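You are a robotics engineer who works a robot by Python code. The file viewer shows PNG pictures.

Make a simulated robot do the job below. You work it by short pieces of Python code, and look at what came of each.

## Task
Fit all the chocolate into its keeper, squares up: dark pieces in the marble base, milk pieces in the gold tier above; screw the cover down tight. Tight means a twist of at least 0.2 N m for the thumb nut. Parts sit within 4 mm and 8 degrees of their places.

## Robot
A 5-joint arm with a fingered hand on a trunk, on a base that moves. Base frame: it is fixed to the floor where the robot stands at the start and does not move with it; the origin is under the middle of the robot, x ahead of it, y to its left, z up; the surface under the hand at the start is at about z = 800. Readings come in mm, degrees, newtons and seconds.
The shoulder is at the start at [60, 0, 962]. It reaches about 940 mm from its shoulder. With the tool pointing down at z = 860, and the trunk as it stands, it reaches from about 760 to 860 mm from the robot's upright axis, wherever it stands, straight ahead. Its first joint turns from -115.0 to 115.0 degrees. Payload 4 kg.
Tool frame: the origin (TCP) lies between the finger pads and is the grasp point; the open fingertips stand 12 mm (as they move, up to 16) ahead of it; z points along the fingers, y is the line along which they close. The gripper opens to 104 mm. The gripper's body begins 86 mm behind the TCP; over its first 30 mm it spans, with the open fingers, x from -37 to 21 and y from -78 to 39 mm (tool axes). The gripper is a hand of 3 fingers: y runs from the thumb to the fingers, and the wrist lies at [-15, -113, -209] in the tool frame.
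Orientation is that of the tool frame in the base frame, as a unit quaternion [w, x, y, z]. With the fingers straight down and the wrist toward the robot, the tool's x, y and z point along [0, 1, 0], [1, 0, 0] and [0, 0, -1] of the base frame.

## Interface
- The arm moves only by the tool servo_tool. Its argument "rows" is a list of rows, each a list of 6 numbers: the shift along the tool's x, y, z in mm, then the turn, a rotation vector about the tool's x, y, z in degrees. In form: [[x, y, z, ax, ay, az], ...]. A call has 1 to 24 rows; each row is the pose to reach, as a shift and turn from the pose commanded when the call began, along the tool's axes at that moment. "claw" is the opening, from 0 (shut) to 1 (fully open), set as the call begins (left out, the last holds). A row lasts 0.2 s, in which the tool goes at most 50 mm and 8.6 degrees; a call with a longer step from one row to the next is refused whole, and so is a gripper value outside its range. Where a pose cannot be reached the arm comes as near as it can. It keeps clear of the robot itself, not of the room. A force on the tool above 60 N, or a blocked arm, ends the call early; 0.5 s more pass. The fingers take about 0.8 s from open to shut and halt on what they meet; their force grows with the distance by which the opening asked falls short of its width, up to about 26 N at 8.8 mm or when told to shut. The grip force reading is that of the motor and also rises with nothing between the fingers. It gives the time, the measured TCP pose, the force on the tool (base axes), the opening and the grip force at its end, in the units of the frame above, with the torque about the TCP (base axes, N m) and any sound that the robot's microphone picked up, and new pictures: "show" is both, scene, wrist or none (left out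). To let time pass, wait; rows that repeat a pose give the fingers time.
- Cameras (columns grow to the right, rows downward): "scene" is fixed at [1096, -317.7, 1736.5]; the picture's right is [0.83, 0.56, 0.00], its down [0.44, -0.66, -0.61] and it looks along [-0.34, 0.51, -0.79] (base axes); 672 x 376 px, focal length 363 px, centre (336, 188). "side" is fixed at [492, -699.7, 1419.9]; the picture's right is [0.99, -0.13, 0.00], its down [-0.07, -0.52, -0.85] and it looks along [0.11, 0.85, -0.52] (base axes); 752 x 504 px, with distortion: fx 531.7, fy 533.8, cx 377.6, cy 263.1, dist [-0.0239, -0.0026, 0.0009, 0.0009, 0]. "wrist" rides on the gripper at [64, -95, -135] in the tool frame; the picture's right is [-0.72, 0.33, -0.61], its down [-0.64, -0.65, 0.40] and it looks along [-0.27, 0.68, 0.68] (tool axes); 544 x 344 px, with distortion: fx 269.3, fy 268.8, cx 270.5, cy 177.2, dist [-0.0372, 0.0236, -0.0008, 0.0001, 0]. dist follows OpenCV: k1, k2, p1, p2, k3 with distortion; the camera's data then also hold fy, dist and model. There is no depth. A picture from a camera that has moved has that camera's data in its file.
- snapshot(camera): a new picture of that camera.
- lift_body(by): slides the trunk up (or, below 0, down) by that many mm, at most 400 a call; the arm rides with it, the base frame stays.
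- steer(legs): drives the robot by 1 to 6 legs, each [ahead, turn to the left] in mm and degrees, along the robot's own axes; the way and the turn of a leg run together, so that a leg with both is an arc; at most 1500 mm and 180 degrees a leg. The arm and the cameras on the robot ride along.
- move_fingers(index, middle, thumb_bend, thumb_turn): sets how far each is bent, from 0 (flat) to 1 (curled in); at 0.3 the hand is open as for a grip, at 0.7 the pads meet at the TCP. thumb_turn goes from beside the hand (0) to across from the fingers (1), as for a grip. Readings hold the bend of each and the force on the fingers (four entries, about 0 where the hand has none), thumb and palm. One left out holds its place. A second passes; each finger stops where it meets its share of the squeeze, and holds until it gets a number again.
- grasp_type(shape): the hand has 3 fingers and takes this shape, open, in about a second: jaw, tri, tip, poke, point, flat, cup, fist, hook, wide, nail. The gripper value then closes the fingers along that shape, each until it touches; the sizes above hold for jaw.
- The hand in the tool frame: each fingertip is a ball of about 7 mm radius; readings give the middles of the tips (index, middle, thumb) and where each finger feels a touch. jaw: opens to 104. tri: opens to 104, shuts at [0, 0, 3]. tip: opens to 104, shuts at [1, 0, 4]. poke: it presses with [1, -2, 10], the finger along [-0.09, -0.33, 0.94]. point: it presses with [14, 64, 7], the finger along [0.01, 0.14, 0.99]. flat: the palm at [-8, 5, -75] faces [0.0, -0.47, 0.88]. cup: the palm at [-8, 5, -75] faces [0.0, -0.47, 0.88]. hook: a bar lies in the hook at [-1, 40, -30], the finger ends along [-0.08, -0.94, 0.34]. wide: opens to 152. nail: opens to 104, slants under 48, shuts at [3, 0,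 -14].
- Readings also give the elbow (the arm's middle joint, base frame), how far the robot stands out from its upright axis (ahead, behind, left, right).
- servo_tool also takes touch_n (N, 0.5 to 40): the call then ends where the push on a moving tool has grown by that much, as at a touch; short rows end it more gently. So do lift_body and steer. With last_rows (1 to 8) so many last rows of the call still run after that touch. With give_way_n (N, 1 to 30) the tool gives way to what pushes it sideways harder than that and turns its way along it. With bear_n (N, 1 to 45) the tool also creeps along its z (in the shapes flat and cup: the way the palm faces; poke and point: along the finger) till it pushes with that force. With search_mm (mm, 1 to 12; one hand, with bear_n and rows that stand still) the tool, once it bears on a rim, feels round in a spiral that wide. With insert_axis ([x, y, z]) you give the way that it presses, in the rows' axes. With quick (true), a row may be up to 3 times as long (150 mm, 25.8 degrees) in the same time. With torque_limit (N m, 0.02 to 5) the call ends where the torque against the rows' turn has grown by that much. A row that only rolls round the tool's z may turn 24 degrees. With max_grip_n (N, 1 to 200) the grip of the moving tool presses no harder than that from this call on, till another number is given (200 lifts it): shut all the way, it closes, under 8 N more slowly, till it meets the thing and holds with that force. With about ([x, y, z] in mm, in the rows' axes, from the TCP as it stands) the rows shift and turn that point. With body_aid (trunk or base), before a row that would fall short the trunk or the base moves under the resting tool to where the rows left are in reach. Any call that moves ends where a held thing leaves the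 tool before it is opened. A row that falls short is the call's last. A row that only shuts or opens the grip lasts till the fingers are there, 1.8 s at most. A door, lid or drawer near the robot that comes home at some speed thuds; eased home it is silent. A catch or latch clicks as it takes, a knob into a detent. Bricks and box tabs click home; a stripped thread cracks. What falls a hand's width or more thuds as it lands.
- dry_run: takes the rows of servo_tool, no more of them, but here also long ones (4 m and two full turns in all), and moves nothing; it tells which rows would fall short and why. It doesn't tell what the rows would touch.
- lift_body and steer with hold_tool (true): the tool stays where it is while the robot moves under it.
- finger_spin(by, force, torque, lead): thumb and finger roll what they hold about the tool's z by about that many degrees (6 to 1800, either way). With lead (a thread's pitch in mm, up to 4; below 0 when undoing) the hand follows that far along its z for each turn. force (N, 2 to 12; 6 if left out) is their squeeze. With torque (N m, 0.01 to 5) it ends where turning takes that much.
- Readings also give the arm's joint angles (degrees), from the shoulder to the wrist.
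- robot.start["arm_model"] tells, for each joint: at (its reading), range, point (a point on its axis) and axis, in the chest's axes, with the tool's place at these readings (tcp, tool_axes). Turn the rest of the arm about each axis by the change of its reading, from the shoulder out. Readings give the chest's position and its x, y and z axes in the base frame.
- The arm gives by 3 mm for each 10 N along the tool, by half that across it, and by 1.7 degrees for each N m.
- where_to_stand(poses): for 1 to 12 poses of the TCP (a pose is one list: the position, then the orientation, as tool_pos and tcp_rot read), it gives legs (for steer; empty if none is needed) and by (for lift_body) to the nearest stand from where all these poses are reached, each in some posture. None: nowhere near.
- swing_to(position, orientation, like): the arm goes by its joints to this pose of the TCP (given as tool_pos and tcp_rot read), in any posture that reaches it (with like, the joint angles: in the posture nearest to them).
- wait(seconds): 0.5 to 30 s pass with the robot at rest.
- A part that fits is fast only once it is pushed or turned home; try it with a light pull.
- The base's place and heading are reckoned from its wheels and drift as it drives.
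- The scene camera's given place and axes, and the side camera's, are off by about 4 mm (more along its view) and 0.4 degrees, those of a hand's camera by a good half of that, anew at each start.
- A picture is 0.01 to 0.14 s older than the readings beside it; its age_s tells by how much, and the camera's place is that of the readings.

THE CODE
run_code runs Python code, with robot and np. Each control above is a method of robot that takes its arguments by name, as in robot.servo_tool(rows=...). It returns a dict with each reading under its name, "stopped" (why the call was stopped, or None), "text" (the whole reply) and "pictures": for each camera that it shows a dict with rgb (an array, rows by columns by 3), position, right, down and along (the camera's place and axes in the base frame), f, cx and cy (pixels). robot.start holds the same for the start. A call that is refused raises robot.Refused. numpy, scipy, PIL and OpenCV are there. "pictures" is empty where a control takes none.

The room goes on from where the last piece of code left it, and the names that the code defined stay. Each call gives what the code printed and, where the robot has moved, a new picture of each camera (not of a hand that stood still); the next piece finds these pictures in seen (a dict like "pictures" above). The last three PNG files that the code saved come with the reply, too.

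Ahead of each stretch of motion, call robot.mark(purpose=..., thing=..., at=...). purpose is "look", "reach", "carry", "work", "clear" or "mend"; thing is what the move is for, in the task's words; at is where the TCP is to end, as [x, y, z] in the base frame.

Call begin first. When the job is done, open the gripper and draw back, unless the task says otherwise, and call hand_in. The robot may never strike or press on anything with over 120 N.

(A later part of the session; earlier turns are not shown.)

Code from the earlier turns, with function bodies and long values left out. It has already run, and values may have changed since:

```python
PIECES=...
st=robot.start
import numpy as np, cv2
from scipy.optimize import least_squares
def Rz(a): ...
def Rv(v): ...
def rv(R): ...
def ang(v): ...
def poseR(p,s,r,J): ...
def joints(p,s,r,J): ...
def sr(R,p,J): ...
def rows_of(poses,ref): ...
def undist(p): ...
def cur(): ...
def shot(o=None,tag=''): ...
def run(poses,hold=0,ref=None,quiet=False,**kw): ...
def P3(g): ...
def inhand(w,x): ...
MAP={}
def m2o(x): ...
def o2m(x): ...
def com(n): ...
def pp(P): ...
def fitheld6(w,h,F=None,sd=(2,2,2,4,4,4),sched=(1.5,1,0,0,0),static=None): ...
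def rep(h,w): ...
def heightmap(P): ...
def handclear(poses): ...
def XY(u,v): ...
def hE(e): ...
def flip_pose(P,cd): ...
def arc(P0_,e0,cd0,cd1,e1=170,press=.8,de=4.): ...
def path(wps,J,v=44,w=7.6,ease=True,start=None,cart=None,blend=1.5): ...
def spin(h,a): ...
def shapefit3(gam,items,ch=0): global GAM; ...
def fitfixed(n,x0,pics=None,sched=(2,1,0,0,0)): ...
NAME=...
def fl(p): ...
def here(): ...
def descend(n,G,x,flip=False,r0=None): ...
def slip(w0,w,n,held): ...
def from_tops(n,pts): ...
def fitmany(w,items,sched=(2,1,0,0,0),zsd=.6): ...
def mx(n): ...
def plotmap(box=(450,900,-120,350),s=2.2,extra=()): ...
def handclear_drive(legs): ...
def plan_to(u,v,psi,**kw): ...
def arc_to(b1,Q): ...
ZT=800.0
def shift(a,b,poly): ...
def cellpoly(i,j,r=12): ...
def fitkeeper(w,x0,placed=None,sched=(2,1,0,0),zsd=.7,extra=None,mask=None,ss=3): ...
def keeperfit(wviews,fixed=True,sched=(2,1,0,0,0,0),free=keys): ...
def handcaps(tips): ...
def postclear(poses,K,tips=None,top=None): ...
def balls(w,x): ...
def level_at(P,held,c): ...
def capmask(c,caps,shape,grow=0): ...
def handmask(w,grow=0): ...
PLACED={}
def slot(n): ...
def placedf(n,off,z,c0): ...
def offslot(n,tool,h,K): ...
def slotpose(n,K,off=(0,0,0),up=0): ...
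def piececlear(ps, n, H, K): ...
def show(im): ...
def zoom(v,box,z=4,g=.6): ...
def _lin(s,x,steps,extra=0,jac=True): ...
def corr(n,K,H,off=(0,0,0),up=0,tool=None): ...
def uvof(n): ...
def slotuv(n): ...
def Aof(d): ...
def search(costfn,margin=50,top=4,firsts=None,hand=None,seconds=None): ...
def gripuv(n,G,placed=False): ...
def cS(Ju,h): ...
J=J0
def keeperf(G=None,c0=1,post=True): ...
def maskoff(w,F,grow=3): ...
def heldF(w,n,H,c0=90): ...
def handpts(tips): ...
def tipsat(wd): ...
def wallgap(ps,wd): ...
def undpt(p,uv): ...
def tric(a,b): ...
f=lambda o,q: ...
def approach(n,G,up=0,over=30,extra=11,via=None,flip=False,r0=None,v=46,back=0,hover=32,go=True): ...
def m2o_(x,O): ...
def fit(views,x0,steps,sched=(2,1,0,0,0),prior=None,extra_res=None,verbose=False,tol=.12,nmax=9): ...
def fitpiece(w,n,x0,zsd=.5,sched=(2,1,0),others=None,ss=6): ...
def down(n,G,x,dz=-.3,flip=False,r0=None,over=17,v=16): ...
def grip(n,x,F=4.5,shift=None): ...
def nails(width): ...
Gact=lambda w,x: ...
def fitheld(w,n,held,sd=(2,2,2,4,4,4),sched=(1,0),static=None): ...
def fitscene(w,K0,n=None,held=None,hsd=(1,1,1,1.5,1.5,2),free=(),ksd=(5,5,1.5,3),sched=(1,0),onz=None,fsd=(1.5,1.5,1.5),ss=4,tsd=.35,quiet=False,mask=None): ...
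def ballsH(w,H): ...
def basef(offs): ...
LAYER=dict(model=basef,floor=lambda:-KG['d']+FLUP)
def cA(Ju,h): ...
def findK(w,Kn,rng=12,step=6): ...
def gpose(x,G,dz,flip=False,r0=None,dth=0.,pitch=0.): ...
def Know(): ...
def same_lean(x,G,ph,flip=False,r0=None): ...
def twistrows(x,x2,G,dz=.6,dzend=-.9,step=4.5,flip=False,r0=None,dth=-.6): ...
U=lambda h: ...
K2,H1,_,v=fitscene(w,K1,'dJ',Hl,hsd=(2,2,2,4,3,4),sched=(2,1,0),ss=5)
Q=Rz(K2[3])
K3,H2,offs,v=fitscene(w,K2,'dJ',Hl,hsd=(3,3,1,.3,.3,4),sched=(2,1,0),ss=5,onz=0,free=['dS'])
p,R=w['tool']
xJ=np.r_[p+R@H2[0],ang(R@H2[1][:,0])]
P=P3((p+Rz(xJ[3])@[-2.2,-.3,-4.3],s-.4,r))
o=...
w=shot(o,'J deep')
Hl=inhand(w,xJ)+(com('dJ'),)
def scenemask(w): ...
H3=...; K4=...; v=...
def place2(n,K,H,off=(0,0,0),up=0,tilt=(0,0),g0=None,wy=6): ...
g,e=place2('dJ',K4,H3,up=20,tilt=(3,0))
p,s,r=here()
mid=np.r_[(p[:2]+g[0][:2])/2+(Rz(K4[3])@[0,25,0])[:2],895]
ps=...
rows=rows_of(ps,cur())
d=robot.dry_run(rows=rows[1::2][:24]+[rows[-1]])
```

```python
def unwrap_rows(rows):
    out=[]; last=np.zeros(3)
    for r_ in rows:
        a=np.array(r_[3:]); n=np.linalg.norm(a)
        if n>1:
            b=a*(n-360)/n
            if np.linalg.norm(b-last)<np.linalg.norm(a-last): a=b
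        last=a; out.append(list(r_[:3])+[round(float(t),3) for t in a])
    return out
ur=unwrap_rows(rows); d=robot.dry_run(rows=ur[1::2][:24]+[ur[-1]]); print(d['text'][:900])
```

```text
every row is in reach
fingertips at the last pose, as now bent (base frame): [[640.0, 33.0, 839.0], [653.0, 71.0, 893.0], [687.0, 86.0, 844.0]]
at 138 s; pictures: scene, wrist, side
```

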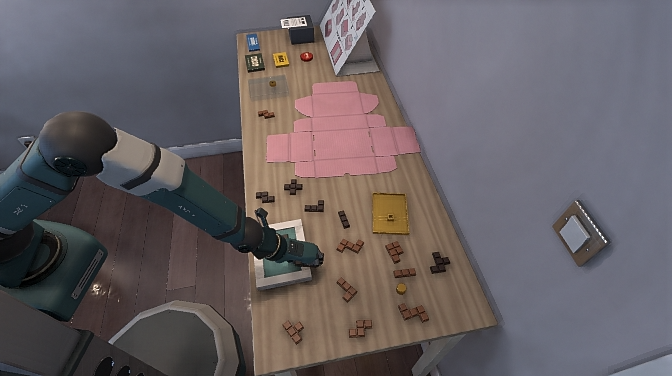

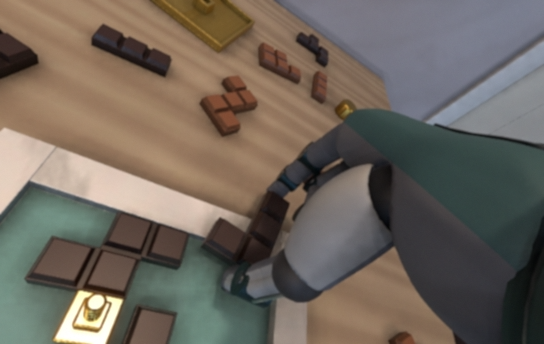

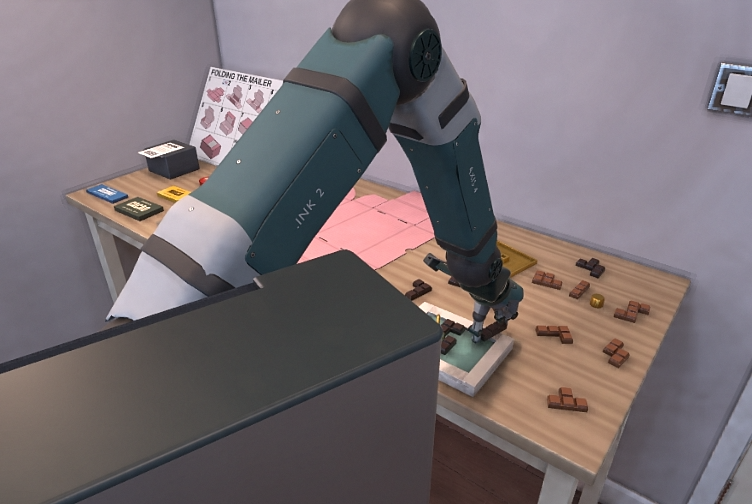

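```python
g,e=place2('dJ',K4,H3,up=20,tilt=(5,0)); p,s,r=here()
ps=path([(p+[0,0,22],s,r),(np.r_[p[:2]*.8+mid[:2]*.2,890],s+(g[1]-s)*.15,r+(g[2]-r)*.15),(mid,(s+g[1])/2,(r+g[2])/2),(np.r_[g[0][:2],878],g[1],g[2]),g],J,v=30,w=8.2,blend=1.2)
print(len(ps),max(np.linalg.norm(rv(a[1].T@b[1])) for a,b in zip(ps[:-1],ps[1:])))
robot.mark(purpose='carry',thing=NAME['dJ'],at=fl(g[0]-[0,0,12]))
o=run(ps); w=shot(o,'J over slot')
K5=findK(w,K4,6,6)
K5,H4,offs,v=fitscene(w,K5,'dJ',H3,sched=(1,0),ss=5,mask=scenemask(w),free=['dS'],fsd=(.5,.5,.5)); show(v.pic(2)); print(o['finger forces'])
```

```text
28 8.172943281879734
t=144.7 at [661.4  59.  845.2] rd-cmd [array([-1.2, -0.2, -2.4]), array([-4.5, -0. , -1.9])] [-0.12 -0.07 -0.17] F [0.1, -0.4, 0.4] w 55.0 grip 4.9
['touch: [[0.2, 28.7, 3.7], -, [-0.4, -30.7, 2.6]]']
pocket [691.37   6.15 825.63 -41.34] lean [-0.24 -0.18] rms 2.8
 held moved [-0.02  0.31  0.46 -0.03 -0.65  0.22] sd [0.26 0.15 0.36 0.41 0.2  0.1 ]
 off slot (du,dv,dyaw,up,tilt u,v) [ 0.33  0.11 -0.02 18.47  4.    0.42] balls [[-16.6, 4.1, 5.6], [53.8, 2.4, 3.6]]
  dS [ 0.11 -0.26  0.72] sd [0.03 0.03 0.08]
[4.0, 0.0, 0.1, 0.0, 4.0, 0.0]
at 145 s; pictures: scene, wrist, side, p1042.png
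```

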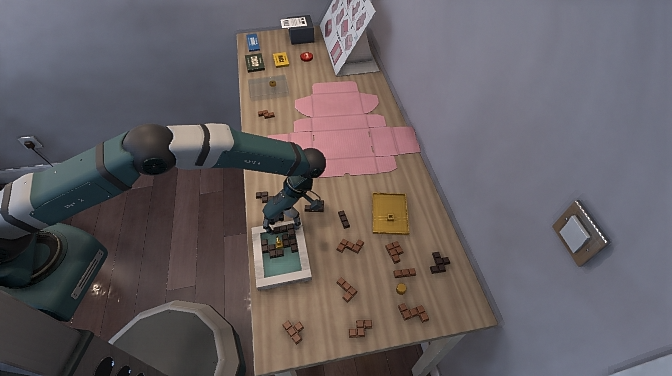

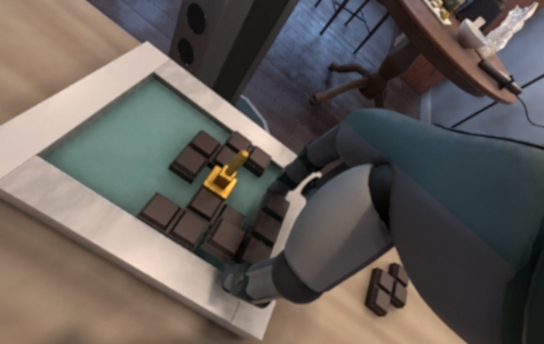

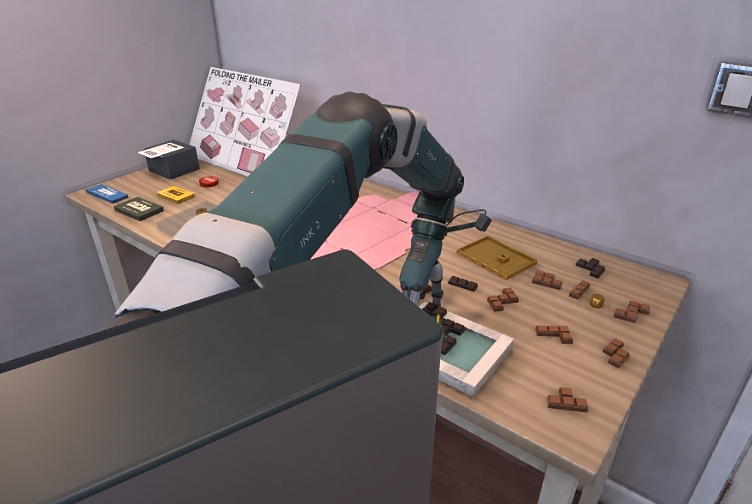

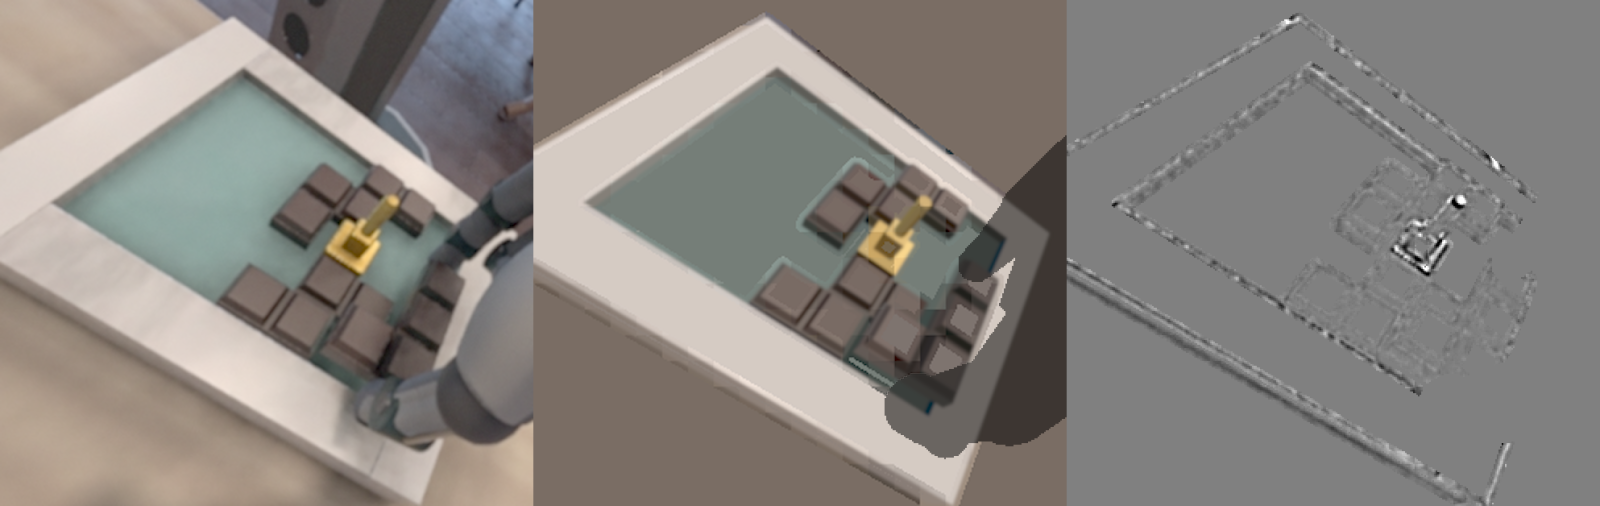

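```python
PLACED['dS']=np.array([.1,-.35,.7])
def lower(n,K,H,off,up,tilt=(0,0),touch=1.5,step=3.5):
    g,e=place2(n,K,H,off=off,up=up,tilt=tilt,g0=here()); p,s,r=here(); h=p[2]-g[0][2]; print('goal',g,'turn error',e,'drop',round(h,1))
    hs=list(np.arange(h-.8,2.5,-step))+[1.2,0] if h>2.5 else [0]
    o=run([P3((g[0]+[0,0,d],g[1],g[2])) for d in hs],touch_n=touch); return o
o=lower('dJ',K5,H4,(0,-.2,0),8.5,(4.8,0)); w=shot(o,'J low')
K6,H5,offs,v=fitscene(w,K5,'dJ',H4,hsd=(.4,.4,.3,1,.5,1),sched=(1,0),ss=5,mask=scenemask(w),free=['dS'],fsd=(.5,.5,.5)); show(zoom(v,(180,160,330,330)))
```

```text
goal (array([660.82355295,  58.9261784 , 835.11878855]), np.float64(212.75272335644902), np.float64(-166.20536142747437)) turn error [-0.03  0.19 -0.  ] drop 10.0
t=145.9 at [660.8  58.8 835.1] rd-cmd [array([ 1.9, -1.5, -0.4]), array([-1.9,  0.7,  0.5])] [0.14 0.   0.04] F [0.1, -0.4, 0.4] w 55.0 grip 4.7
['touch: [[0.3, 29.4, 3.9], -, [-0.1, -30.0, 3.3]]']
pocket [691.16   6.15 824.78 -41.4 ] lean [-0.2  -0.31] rms 2.8
 held moved [-0.05  0.06  0.17  0.04 -0.1   0.11] sd [0.16 0.1  0.23 0.34 0.25 0.14]
 off slot (du,dv,dyaw,up,tilt u,v) [ 0.25 -0.23  0.18  9.52  4.58  0.56] balls [[-16.5, 4.1, 5.5], [53.8, 2.3, 3.4]]
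  dS [ 0.14 -0.21  0.78] sd [0.02 0.03 0.08]
at 146 s; pictures: scene, wrist, side, p1043.png
```

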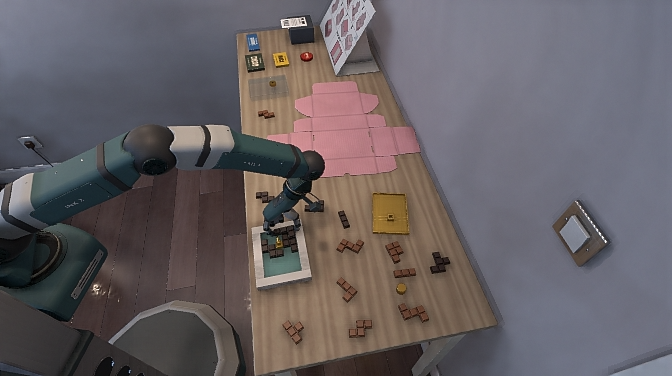

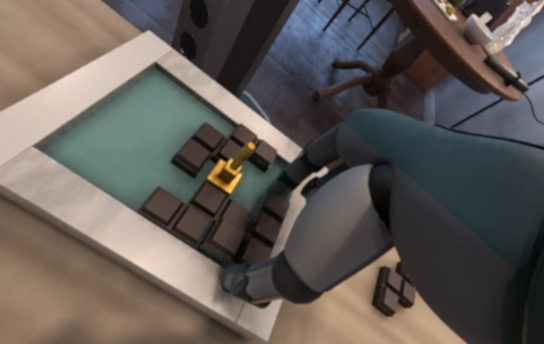

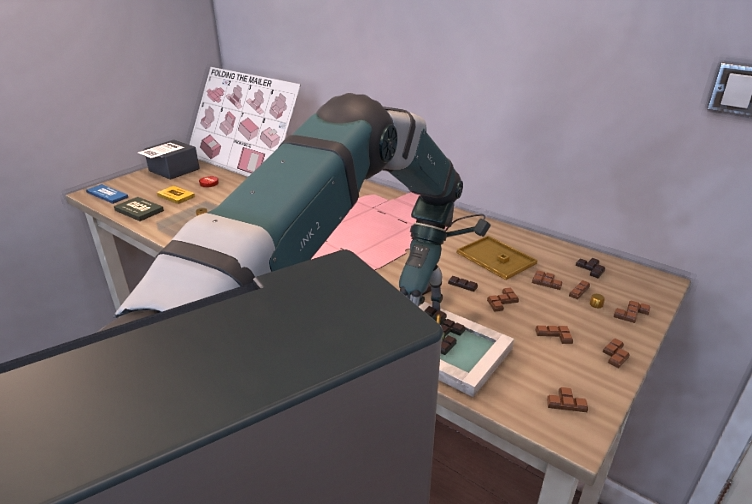

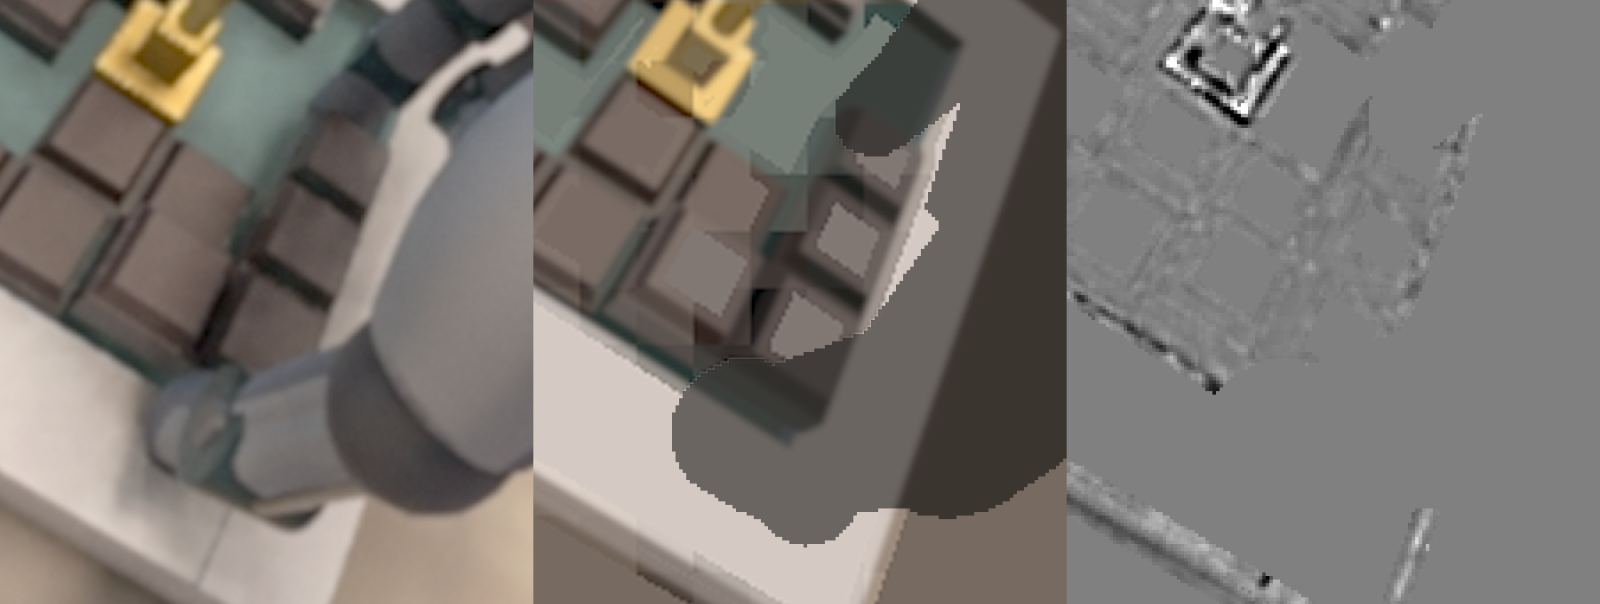

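```python
p,s,r=here(); o=run([P3((p+Rz(K6[3])@[-.2,0,-1.3],s,r))],touch_n=1.5)
robot.mark(purpose='clear',thing=NAME['dJ'],at=fl(p+[0,0,60]))
o=run([cur()],claw=65/104); w=shot(o,'J let go'); PLACED['dJ']=np.zeros(3)
K7,_,offs,v=fitscene(w,K6,sched=(2,1,0),ss=5,mask=scenemask(w),free=['dJ'],fsd=(3,3,3,3,5,5)); show(zoom(v,(180,160,330,330)))
```

```text
t=146.6 at [660.5  59.3 834.2] rd-cmd [array([1.2, 1.2, 0.9]), array([-2.6,  1.3,  1.6])] [ 0.05 -0.01 -0.  ] F [-0.1, -0.4, -0.1] w 55.0 grip 4.8
['touch: [[0.3, 29.0, 4.3], -, [0.7, -30.2, 3.2]]']
t=147.9 at [660.4  59.4 834.5] rd-cmd [array([1.7, 0.6, 0.6]), array([-2. ,  0.7,  1.2])] [ 0.03 -0.01 -0.  ] F [-0.5, 0.9, 0.7] w 63.8 grip 0.0
['mean force: [-0.1, -0.19, 0.21]']
pocket [690.9    6.23 825.02 -41.37] lean [-0.26 -0.27] rms 3.0
  dJ [-0.72 -0.28  0.24 -1.07 -1.28  0.63] sd [0.14 0.27 0.13 0.41 0.5  0.5 ]
at 148 s; pictures: scene, wrist, side, p1044.png
```

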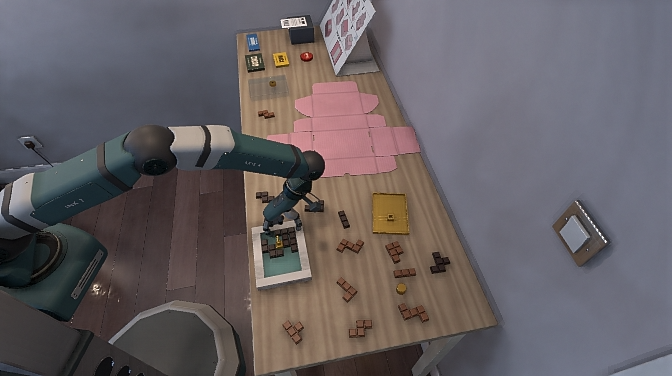

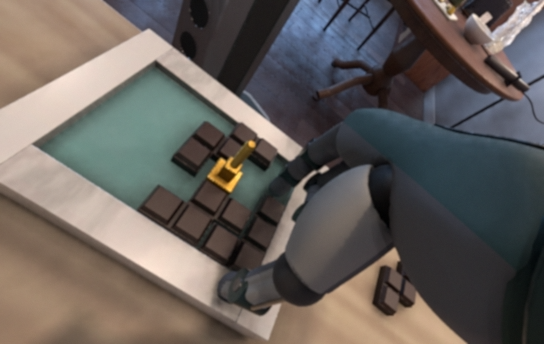

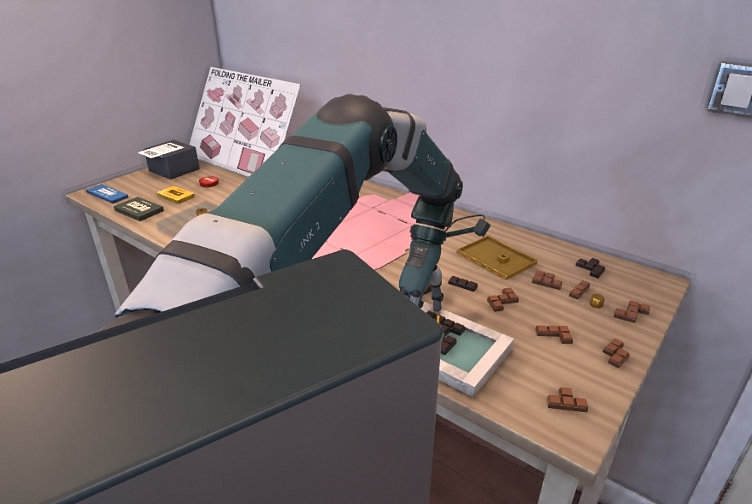

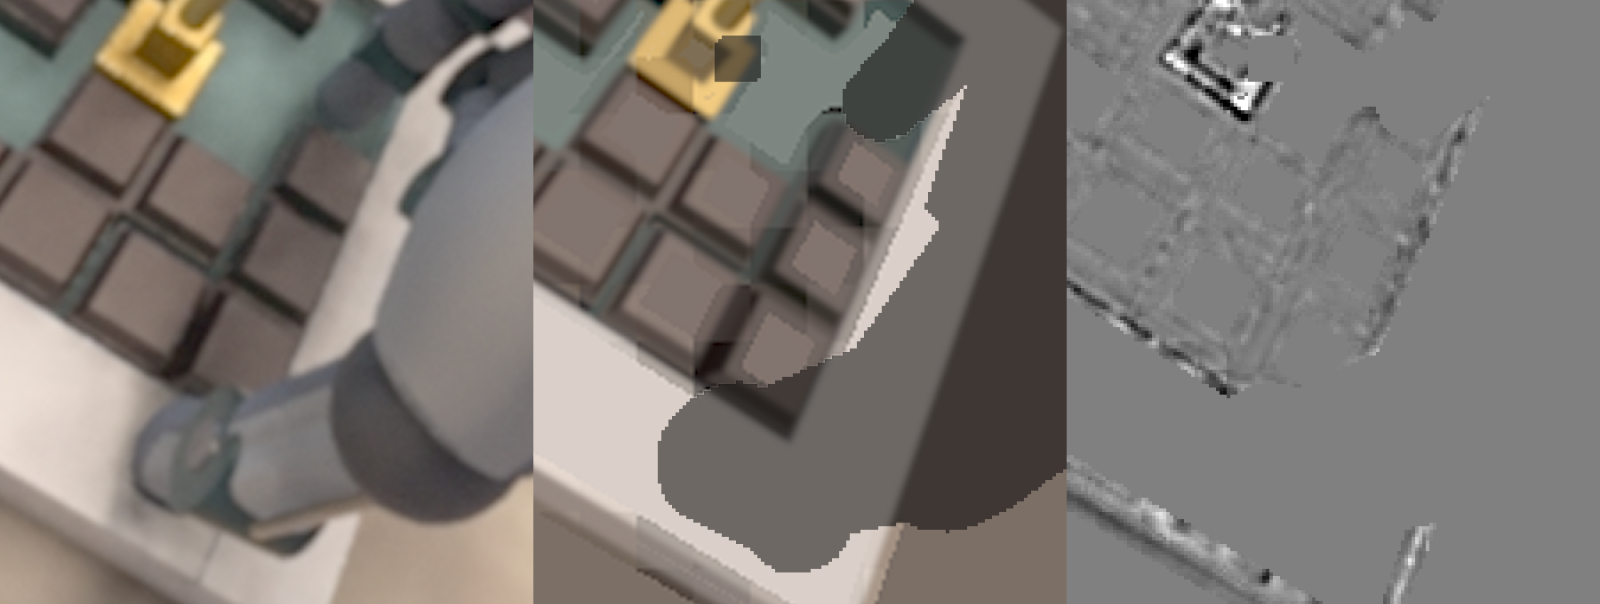

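```python
K7,_,offs,v=fitscene(w,K7,sched=(1,0),ss=5,mask=scenemask(w),free=['dJ','dS'],fsd=(2,2,2)); PLACED.update(offs)
def tiploc(K,k=0,w=None):
    p,R=cur(); return Rz(-K[3])@(p+R@np.array(st['fingertips'][k])-K[:3])-[0,0,LAYER['floor']()]
ti=tiploc(K7); print('index',ti,'thumb',tiploc(K7,2))
p,s,r=here(); Q=Rz(K7[3]); T=lambda u,v,dz:P3((p+Q@[u-ti[0],v-ti[1],dz],s,r))
ps=[T(-48,-21,.8),T(-41,-17,.8),T(-40.5,-6,.8),T(-40.5,1.5,.8),T(-40.5,3.5,.8),T(-40.5,5,.8),T(-40.5,6.2,.8)]; print(postclear(ps,K7))
robot.mark(purpose='work',thing=NAME['dS'],at=fl(ps[-1][0]))
o=run(ps[:3]); o=run(ps[3:],touch_n=1.2); w=shot(o,'S snug'); print(tiploc(K7))
K8,_,offs,v=fitscene(w,K7,sched=(2,1,0),ss=5,mask=scenemask(w),free=['dJ','dS'],fsd=(2,2,2)); show(v.pic(2))
```

```text
pocket [690.89   6.24 825.06 -41.37] lean [-0.28 -0.27] rms 3.0
  dJ [-0.28  0.53  0.36] sd [0.05 0.05 0.13]
  dS [ 0.13 -0.2   0.77] sd [0.02 0.03 0.07]
index [-57.45606391 -18.63977564   9.11379335] thumb [-57.77782648  60.8844362   16.95255602]
(5.5, 'pose', 2, 'part', 4)
t=149.1 at [681.2  57.7 835.1] rd-cmd [array([ 1.7, -0.6, -0.2]), array([-3.5,  0.7, -1.2])] [0.08 0.06 0.03] F [0.1, -0.8, -0.5] w 64.1 grip 0.0
t=150.3 at [689.5  66.7 835.2] rd-cmd [array([ 2.4, -1.4, -0.2]), array([-3.1, -0.3, -0. ])] [0.06 0.07 0.1 ] F [-0.1, -1.2, -0.6] w 64.5 grip 0.0
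[-41.78307793   5.97008145   9.88328314]
pocket [690.65   6.27 825.76 -41.54] lean [-0.27 -0.5 ] rms 2.9
  dJ [-0.29  0.78  0.37] sd [0.08 0.08 0.23]
  dS [ 0.38  0.99 -0.98] sd [0.05 0.04 0.13]
at 150 s; pictures: scene, wrist, side, p1045.png
```

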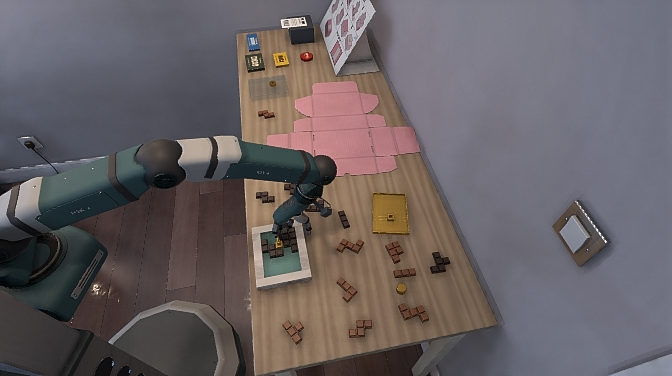

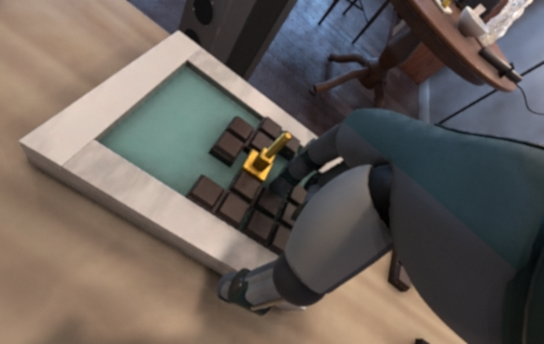

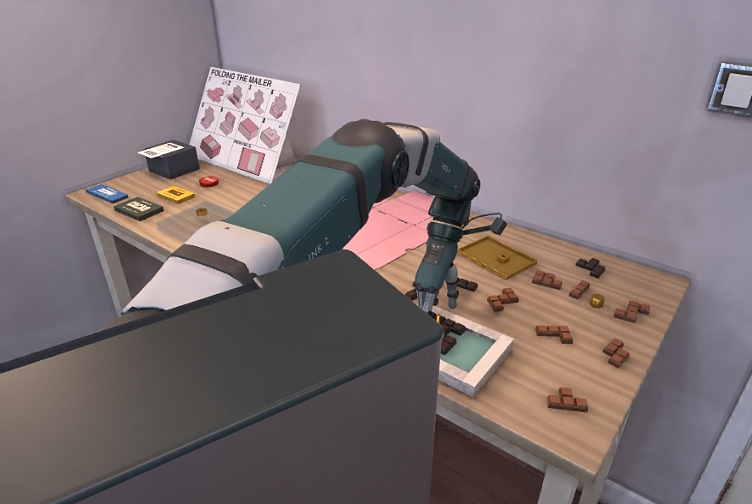

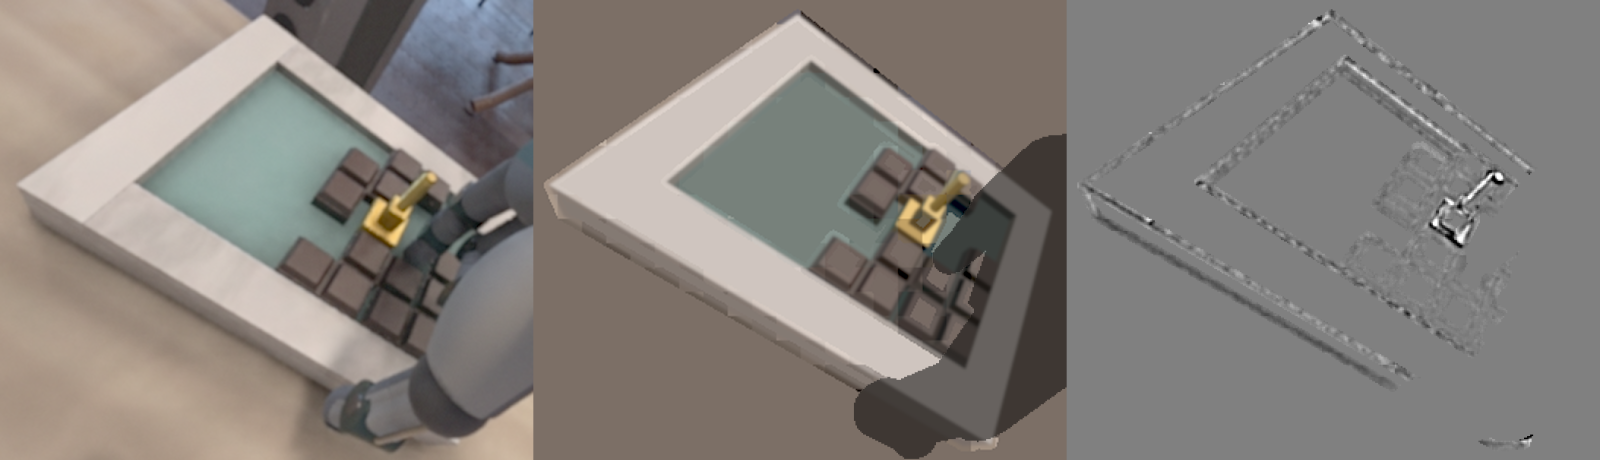

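```python
PLACED.update(offs); K8[2]=825.0
GZ=((-16.4,-2),(35.6,-2)); p,s,r=here(); Q=Rz(K8[3])
m=m2o(MAP['dZ']); x=np.r_[m[:2],ZT,m[2]]; g,wd,ph=gpose(x,GZ,30); print(ph,g,gpose(slotpose('dZ',K8),GZ,0)[2])
f=lambda t,z:(np.r_[p[:2]+(g[0]-p)[:2]*t,z],s+(g[1]-s)*t,r+(g[2]-r)*t)
ps=path([(p+Q@[-1,-2.5,0]+[0,0,18],s,r),(p+Q@[-8,-4,0]+[0,0,50],s,r+3),f(.3,905),f(.8,895),g],J,v=40,w=8.3,blend=1.0)
print(len(ps),handclear(ps[3:]),postclear(ps,K8))
robot.mark(purpose='reach',thing=NAME['dZ'],at=fl(g[0]-[0,0,30]))
o=run(ps,claw=52/104); w=shot(o,'over dZ'); x1,v=fitpiece(w,'dZ',x,sched=(3,2,1,0),zsd=.8); print(x); show(v.pic(4))
```

```text
22.78195700889838 (array([505.72141297, 124.63181183, 842.58485086]), np.float64(138.05443234183238), np.float64(35.40476661899516)) 5.147146805200239
27 (35.7, 'pose', 23, 'part', 9) (12.2, 'pose', 0, 'part', 4)
t=156.6 at [507.1 124.7 842.5] rd-cmd [array([ 1.5, -0.3, -0.4]), array([2.1, 0.6, 0.2])] [-0.1  -0.25  0.09] F [-0.1, 0.5, 0.1] w 51.7 grip 0.1
dZ fit [495.91 121.65 799.62  43.24] sd [0.08 0.09 0.2  0.09] rms 2.0
[495.8839788  120.19880503 800.          43.55315594]
at 157 s; pictures: scene, wrist, side, p1046.png
```

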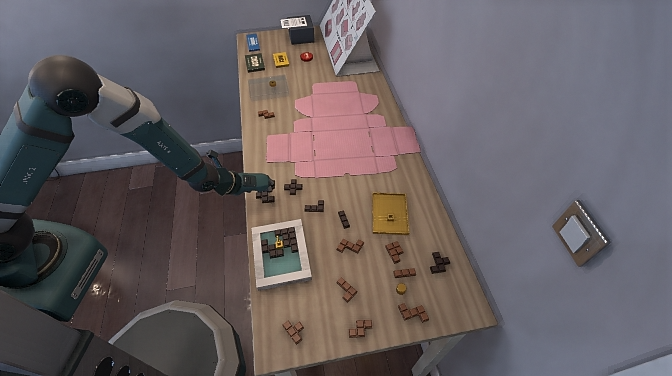

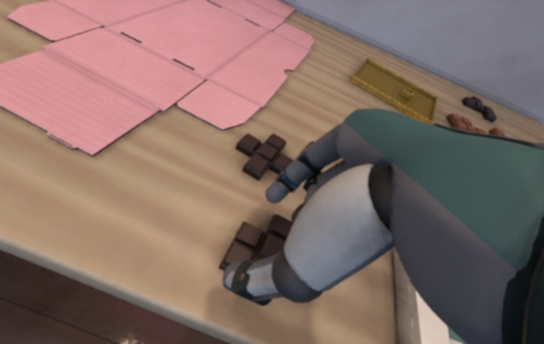

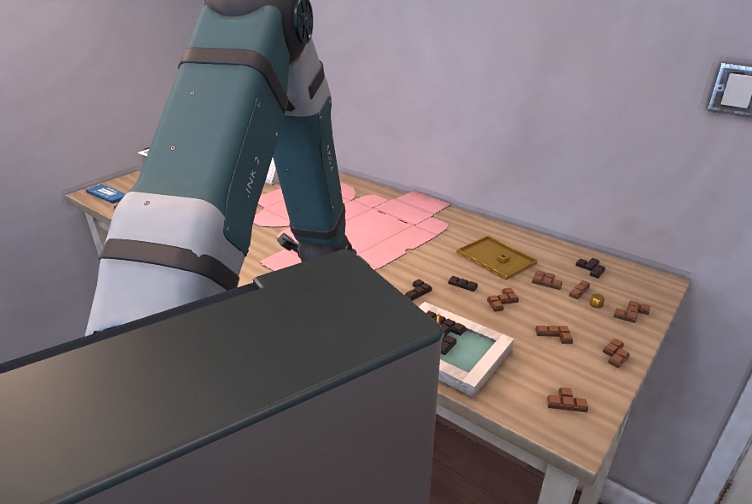

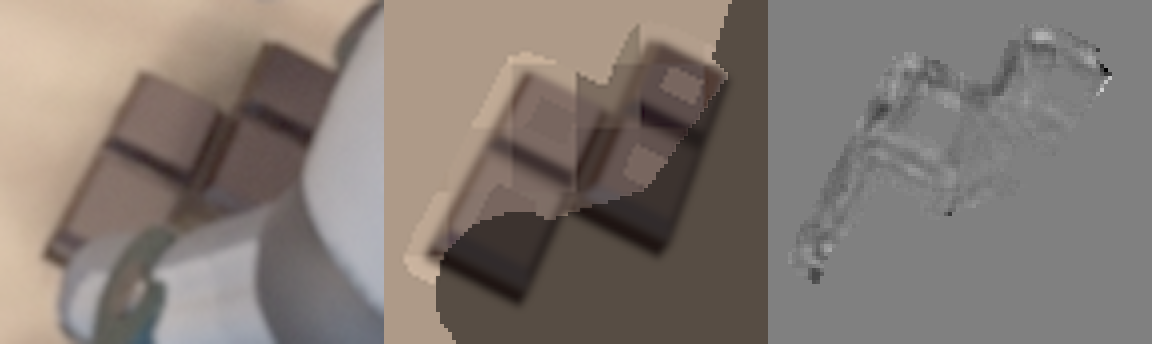

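```python
w,x2,v=down('dZ',GZ,x1,dz=.2)
b=balls(w,x2); d=np.r_[np.mean(GZ,0)-(b[0][:2]+b[1][:2])/2,0]; print('shift',d,st['force'],st.get('touch'))
assert abs(d).max()<3
w,x3,v,H=grip('dZ',x2,F=2.5,shift=Rz(x2[3])@(d*[.5,1,0]) if abs(d).max()>1.2 else None)
K1=Know(); G=Gact(w,x3); phs=gpose(slotpose('dZ',K1),G,0)[2]; xt=same_lean(x3,G,phs); print(phs,xt,x3)
robot.mark(purpose='work',thing=NAME['dZ'],at=fl(cur()[0]))
o=run(twistrows(x3,xt,G,dz=0,dzend=-1.2,dth=-.5,r0=here()[2]),hold=1); w=shot(o,'twisted dZ')
x4,v=fitpiece(w,'dZ',xt,sched=(2,1,0),zsd=.3); print(balls(w,x4),o['finger forces']); H=inhand(w,x4)+(com('dZ'),); show(v.pic(4))
print(place2('dZ',K1,H,up=12,tilt=(3,0)))
```

```text
t=157.6 at [506.  126.  812.6] rd-cmd [array([ 0. , -0.5,  0.4]), array([1. , 0.5, 0.4])] [ 0.06 -0.02 -0.02] F [0.6, 0.0, 1.6] w 51.7 grip 0.0
['touch: [[-4.7, 34.7, 11.0], -, -]']
dZ fit [496.54 121.31 799.45  43.17] sd [0.06 0.07 0.16 0.09] rms 1.3
tilt 23.1 balls on piece [array([-23.4,  -2.6,  10.7]), array([44.1, -1.5,  8.8])] want ((-16.4, -2), (35.6, -2))
shift [-0.75  0.05  0.  ] [0.6, 0.0, 1.6] [[-4.7, 34.7, 11.0], None, None]
t=158.7 at [506.3 126.  812.8] rd-cmd [array([ 0.3, -0.5,  0.6]), array([1.2, 0.5, 0.6])] [ 0.05 -0.03 -0.01] F [0.4, 0.4, 2.5] w 34.8 grip 2.4
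['mean force: [0.41, 0.5, 1.47]', 'touch: [[-3.0, 23.5, 9.3], -, [-0.5, -20.0, 5.9]]']
dZ fit [496.35 121.46 799.53  43.22] sd [0.05 0.06 0.13 0.08] rms 1.3
balls on piece [array([-16.6,  -3.1,  10.9]), array([34.7, -2.1,  9.3])] [3.4, 0.0, 0.1, 0.0, 0.9, 0.0]
4.005728999441586 [498.74803301 118.49026181 799.52943239  66.58257742] [496.35478754 121.45940427 799.52943239  43.2157368 ]
t=160.5 at [505.  125.7 810.6] rd-cmd [array([-0.8, -0.8,  1. ]), array([-0.6, -0.2,  3.1])] [-0.04  0.12 -0.13] F [-1.7, 0.9, 8.1] w 36.0 grip 2.3
['touch: [[1.5, 21.3, 5.4], -, [-2.3, -25.0, 9.9]]']
dZ fit [498.91 117.7  798.55  65.09] sd [0.1  0.08 0.18 0.09] rms 0.9
[array([-16.2,  -2.6,   8.5]), array([34.3, -1.1,  8.4])] [3.9, 0.0, 0.0, 0.0, 9.0, 0.1]
((array([628.9057652 ,  22.35232322, 841.68333092]), np.float64(139.2881733769526), np.float64(5.194650615421382)), array([ 0.07, -0.67, -0.01]))
at 161 s; pictures: scene, wrist, side, p1047.png
```

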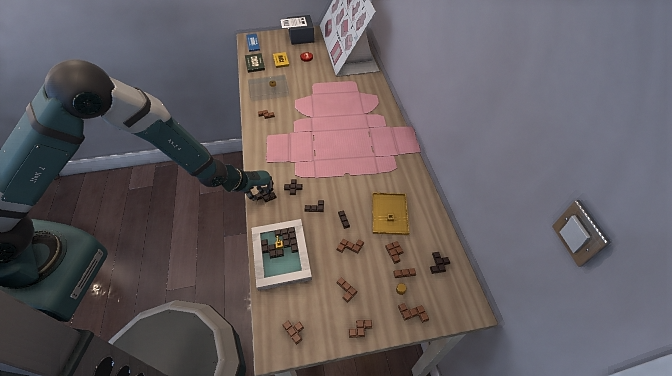

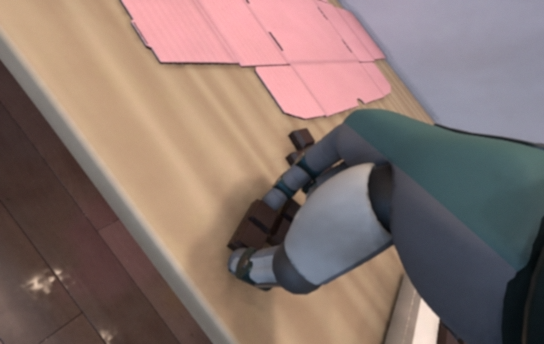

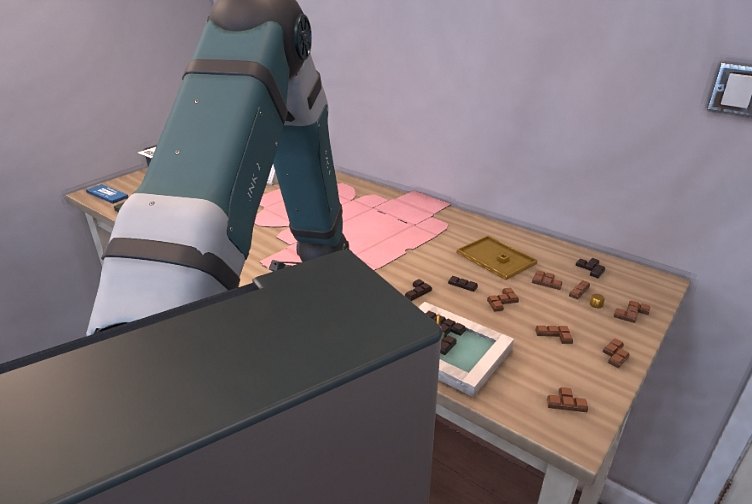

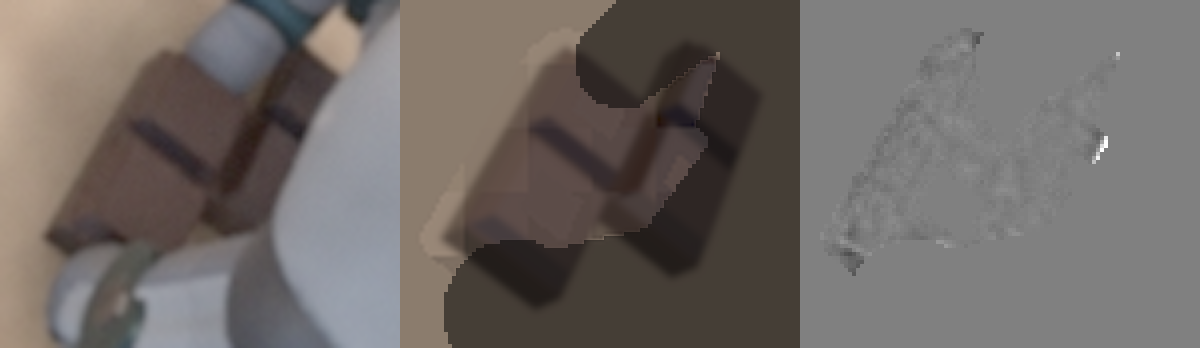

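```python
def heldpts(n): return np.array([[c[0]*20+a,c[1]*20+b,0] for c in PIECES[n]['cells'] for a in np.linspace(-9.6,9.6,5) for b in np.linspace(-9.6,9.6,5)])
def underclear(ps,n,H,K):
    """least height of the held piece and the nails over what lies below, along the path"""
    pts=np.vstack([heldpts(n)@H[1].T+H[0],[[0,st['fingertips'][0][1]+2,12],[0,st['fingertips'][2][1]-3,12]]]); best=(99,)
    dense=[(a[0]+(b[0]-a[0])*t,a[1] if t<.5 else b[1]) for a,b in zip(ps[:-1],ps[1:]) for t in (0,.25,.5,.75)]+[ps[-1]]
    for k,(p,R) in enumerate(dense):
        P=pts@R.T+p; L=(P-K[:3])@Rz(K[3]); keep=MAP.pop('K'); MAP['K']=np.array([-9e3,0,0]); me=MAP.pop(n,None)
        h=heightmap(np.array([o2m(np.r_[q[:2],0])[:2] for q in P])); MAP['K']=keep
        if me is not None: MAP[n]=me
        on=(abs(L[:,0])<95)&(abs(L[:,1])<75); h[on]=K[2]; inside=(abs(L[:,0])<76)&(abs(L[:,1])<56); h[inside]=K[2]+LAYER['floor']()+12
        if h.max()>ZT+1 and (P[:,2]-h)[h>ZT+1].min()<best[0]: best=(round(float((P[:,2]-h)[h>ZT+1].min()),1),k/4)
    return best
def hop(n,H,K,g,top=None,F=4.5,pitch=.5,v=44):
    p,s,r=here(); top=top or max(g[0][2]+6,850); A=P3((p+[0,0,.3],s+pitch,r)); B=P3((p+[0,0,6],s+pitch,r)); d=(g[0]-p)[:2]; d=d/np.linalg.norm(d)
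    ps=[A,B]+path([(np.r_[p[:2]+d*10,top],s,r),(np.r_[g[0][:2],max(top-2,g[0][2]+3)],g[1],g[2]),g],J,v=v,blend=.6,start=B)
    uc=underclear(ps[1:],n,H,K); pc=piececlear(ps,n,H,K); hc=postclear(ps,K); print(len(ps),'rows; under',uc,'post',pc,hc)
    assert uc[0]>3.5 and pc[0]>3 and hc[0]>4
    robot.mark(purpose='carry',thing=NAME[n],at=fl(g[0]-[0,0,10]))
    o=run(ps,claw=0,max_grip_n=F); MAP.pop(n,None); return o
g,e=place2('dZ',K1,H,off=(0,.2,0),up=20,tilt=(3,0)); o=hop('dZ',H,K1,g); w=shot(o,'Z over slot')
K2,H1,offs,v=fitscene(w,K1,'dZ',H,hsd=(1,1,1,3,2,2),sched=(2,1,0),ss=5,mask=scenemask(w),free=['dS','dJ','dW'],fsd=(.5,.5,.5)); show(v.pic(2)); show(zoom(v,(180,160,330,330)))
```

```text
8 rows; under (6.2, 6.0) post (5.6, 7.0) (13.3, 'pose', 7, 'part', 7)
t=162.6 at [629.5  22.9 847.8] rd-cmd [array([ 0.7,  0.1, -2.2]), array([ 0.6,  1. , -3.1])] [-0.09  0.2  -0.1 ] F [0.3, 0.6, -0.8] w 33.5 grip 3.1
['touch: [[0.5, 18.2, 4.7], -, [-1.3, -19.3, 5.8]]']
pocket [694.1    7.75 824.75 -41.55] lean [-0.03  0.16] rms 2.8
 held moved [-0.34 -0.65 -0.61 -1.36  0.05  1.98] sd [0.52 0.2  0.63 0.94 0.99 0.3 ]
 off slot (du,dv,dyaw,up,tilt u,v) [ 0.2  -1.06  2.16 17.66  2.83 -1.83] balls [[-16.1, -2.0, 10.1], [33.5, -0.7, 8.6]]
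  dS [ 0.38  0.99 -0.98] sd [0.5 0.5 0.5]
  dJ [-0.56  0.49  0.87] sd [0.11 0.08 0.27]
  dW [ 5.26 -0.98  0.57] sd [0.09 0.1  0.2 ]
at 163 s; pictures: scene, wrist, side, p1048.png, p1049.png
```

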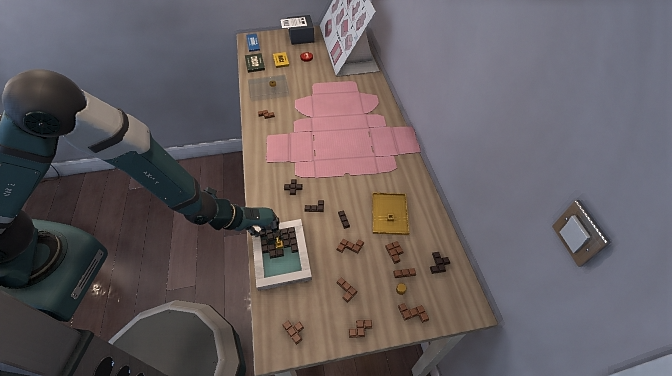

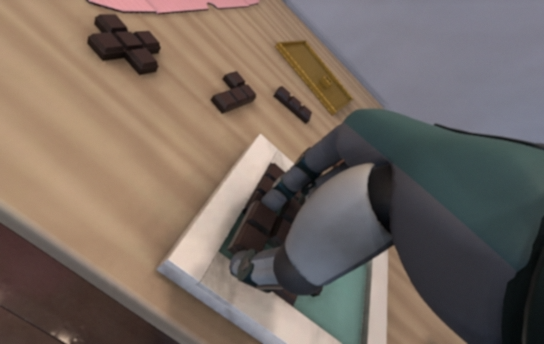

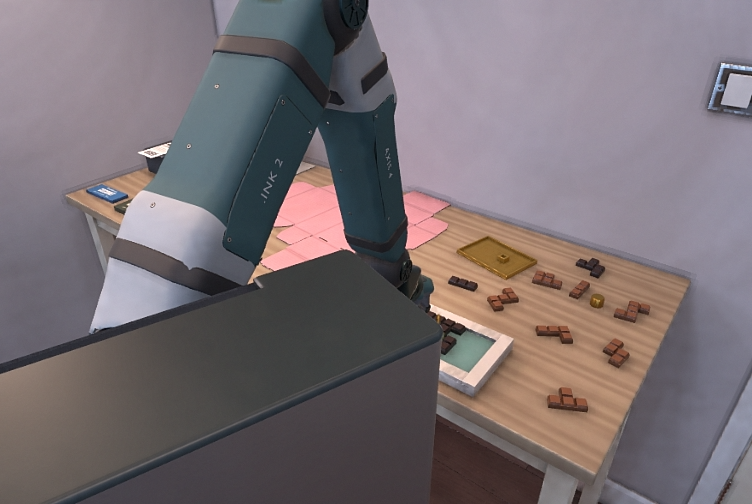

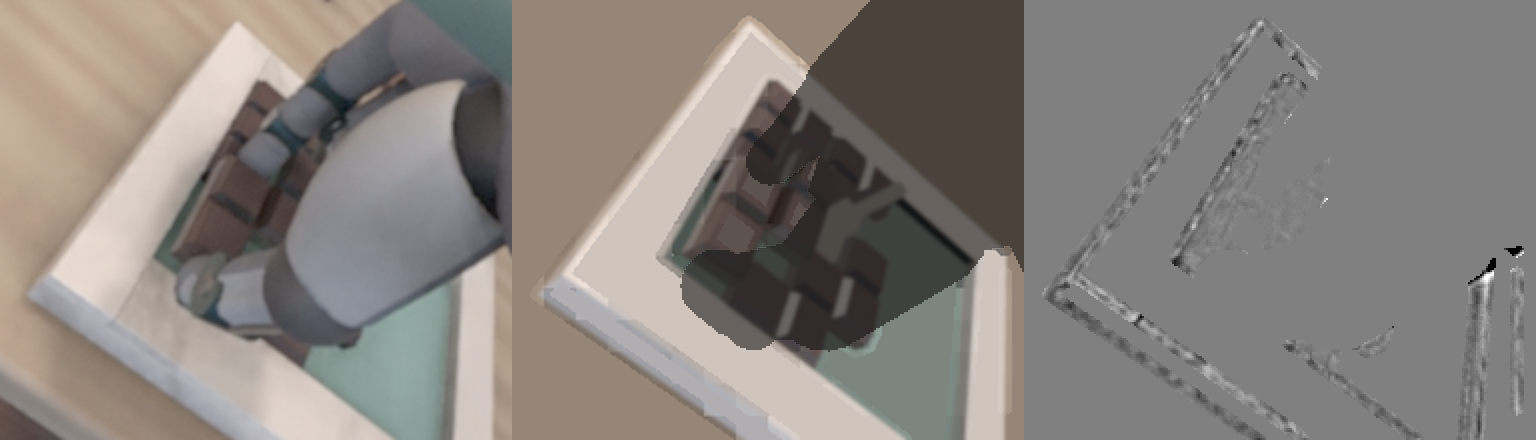

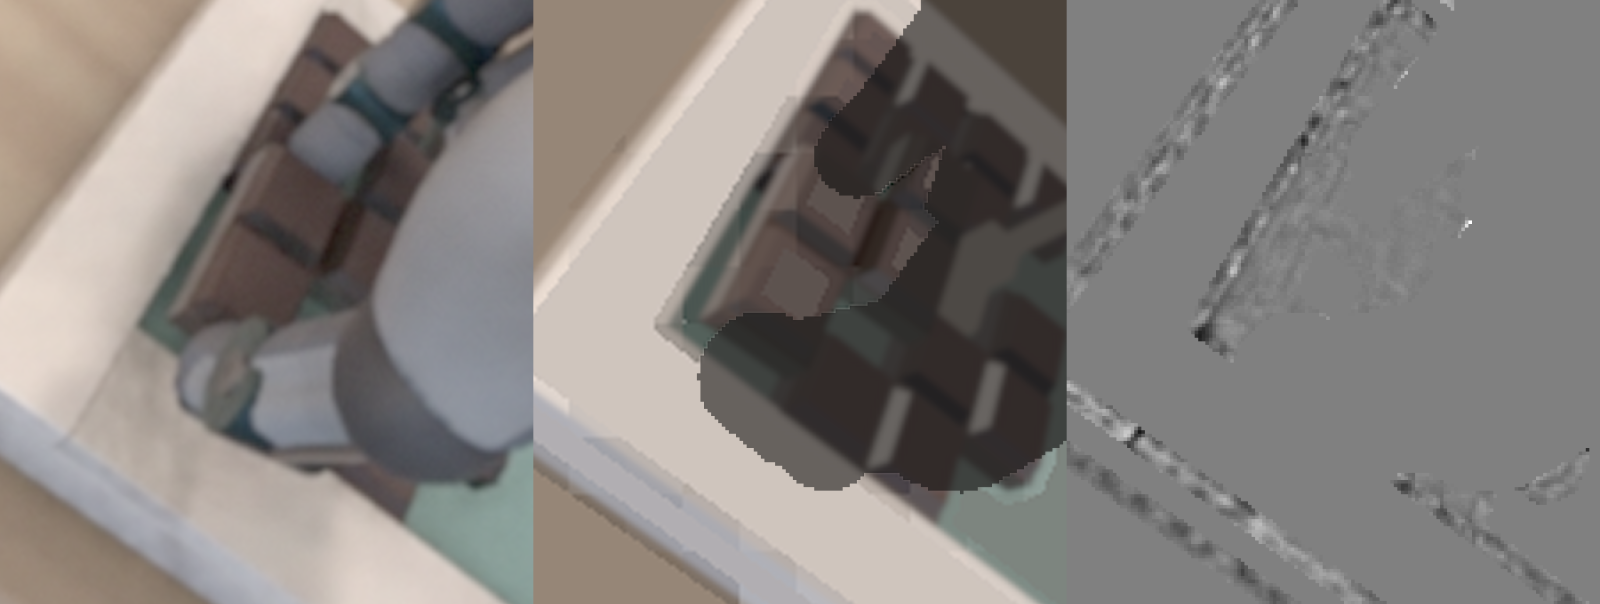

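```python
g,e=place2('dZ',K2,H1,off=(0,.2,0),up=10.3,tilt=(4.3,0),g0=here()); print(g,e)
o=run([P3((g[0]+[0,0,d],g[1],g[2])) for d in (5.5,1.5,0)]); w=shot(o,'Z low')
K3,H2,offs,v=fitscene(w,K2,'dZ',H1,hsd=(.7,.7,.7,2,2,2),sched=(1,0),ss=6,mask=scenemask(w),free=['dJ'],fsd=(.5,.5,.5)); show(zoom(v,(180,160,330,330)))
```

```text
(array([630.15549933,  23.9930474 , 840.3984887 ]), np.float64(137.75671951157568), np.float64(7.855943864414416)) [ 0.03 -0.23 -0.01]
t=163.3 at [630.4  23.6 840.7] rd-cmd [array([ 0.1, -1.2,  0.7]), array([ 0.9, -0.8,  0.8])] [ 0.03 -0.06  0.05] F [0.7, -0.1, 2.0] w 33.3 grip 3.0
['touch: [[1.0, 22.7, 8.3], -, [-1.1, -20.5, 5.4]]']
pocket [693.71   7.67 824.7  -41.55] lean [-0.14  0.06] rms 3.0
 held moved [ 0.11 -0.24 -0.1  -1.42  0.18  0.08] sd [0.45 0.19 0.52 1.   1.02 0.34]
 off slot (du,dv,dyaw,up,tilt u,v) [ 0.92  0.54  0.06 10.63  4.35 -1.61] balls [[-16.2, -1.9, 10.3], [33.4, -0.7, 9.0]]
  dJ [-0.56  0.44  0.62] sd [0.11 0.08 0.29]
at 163 s; pictures: scene, wrist, side, p1050.png
```

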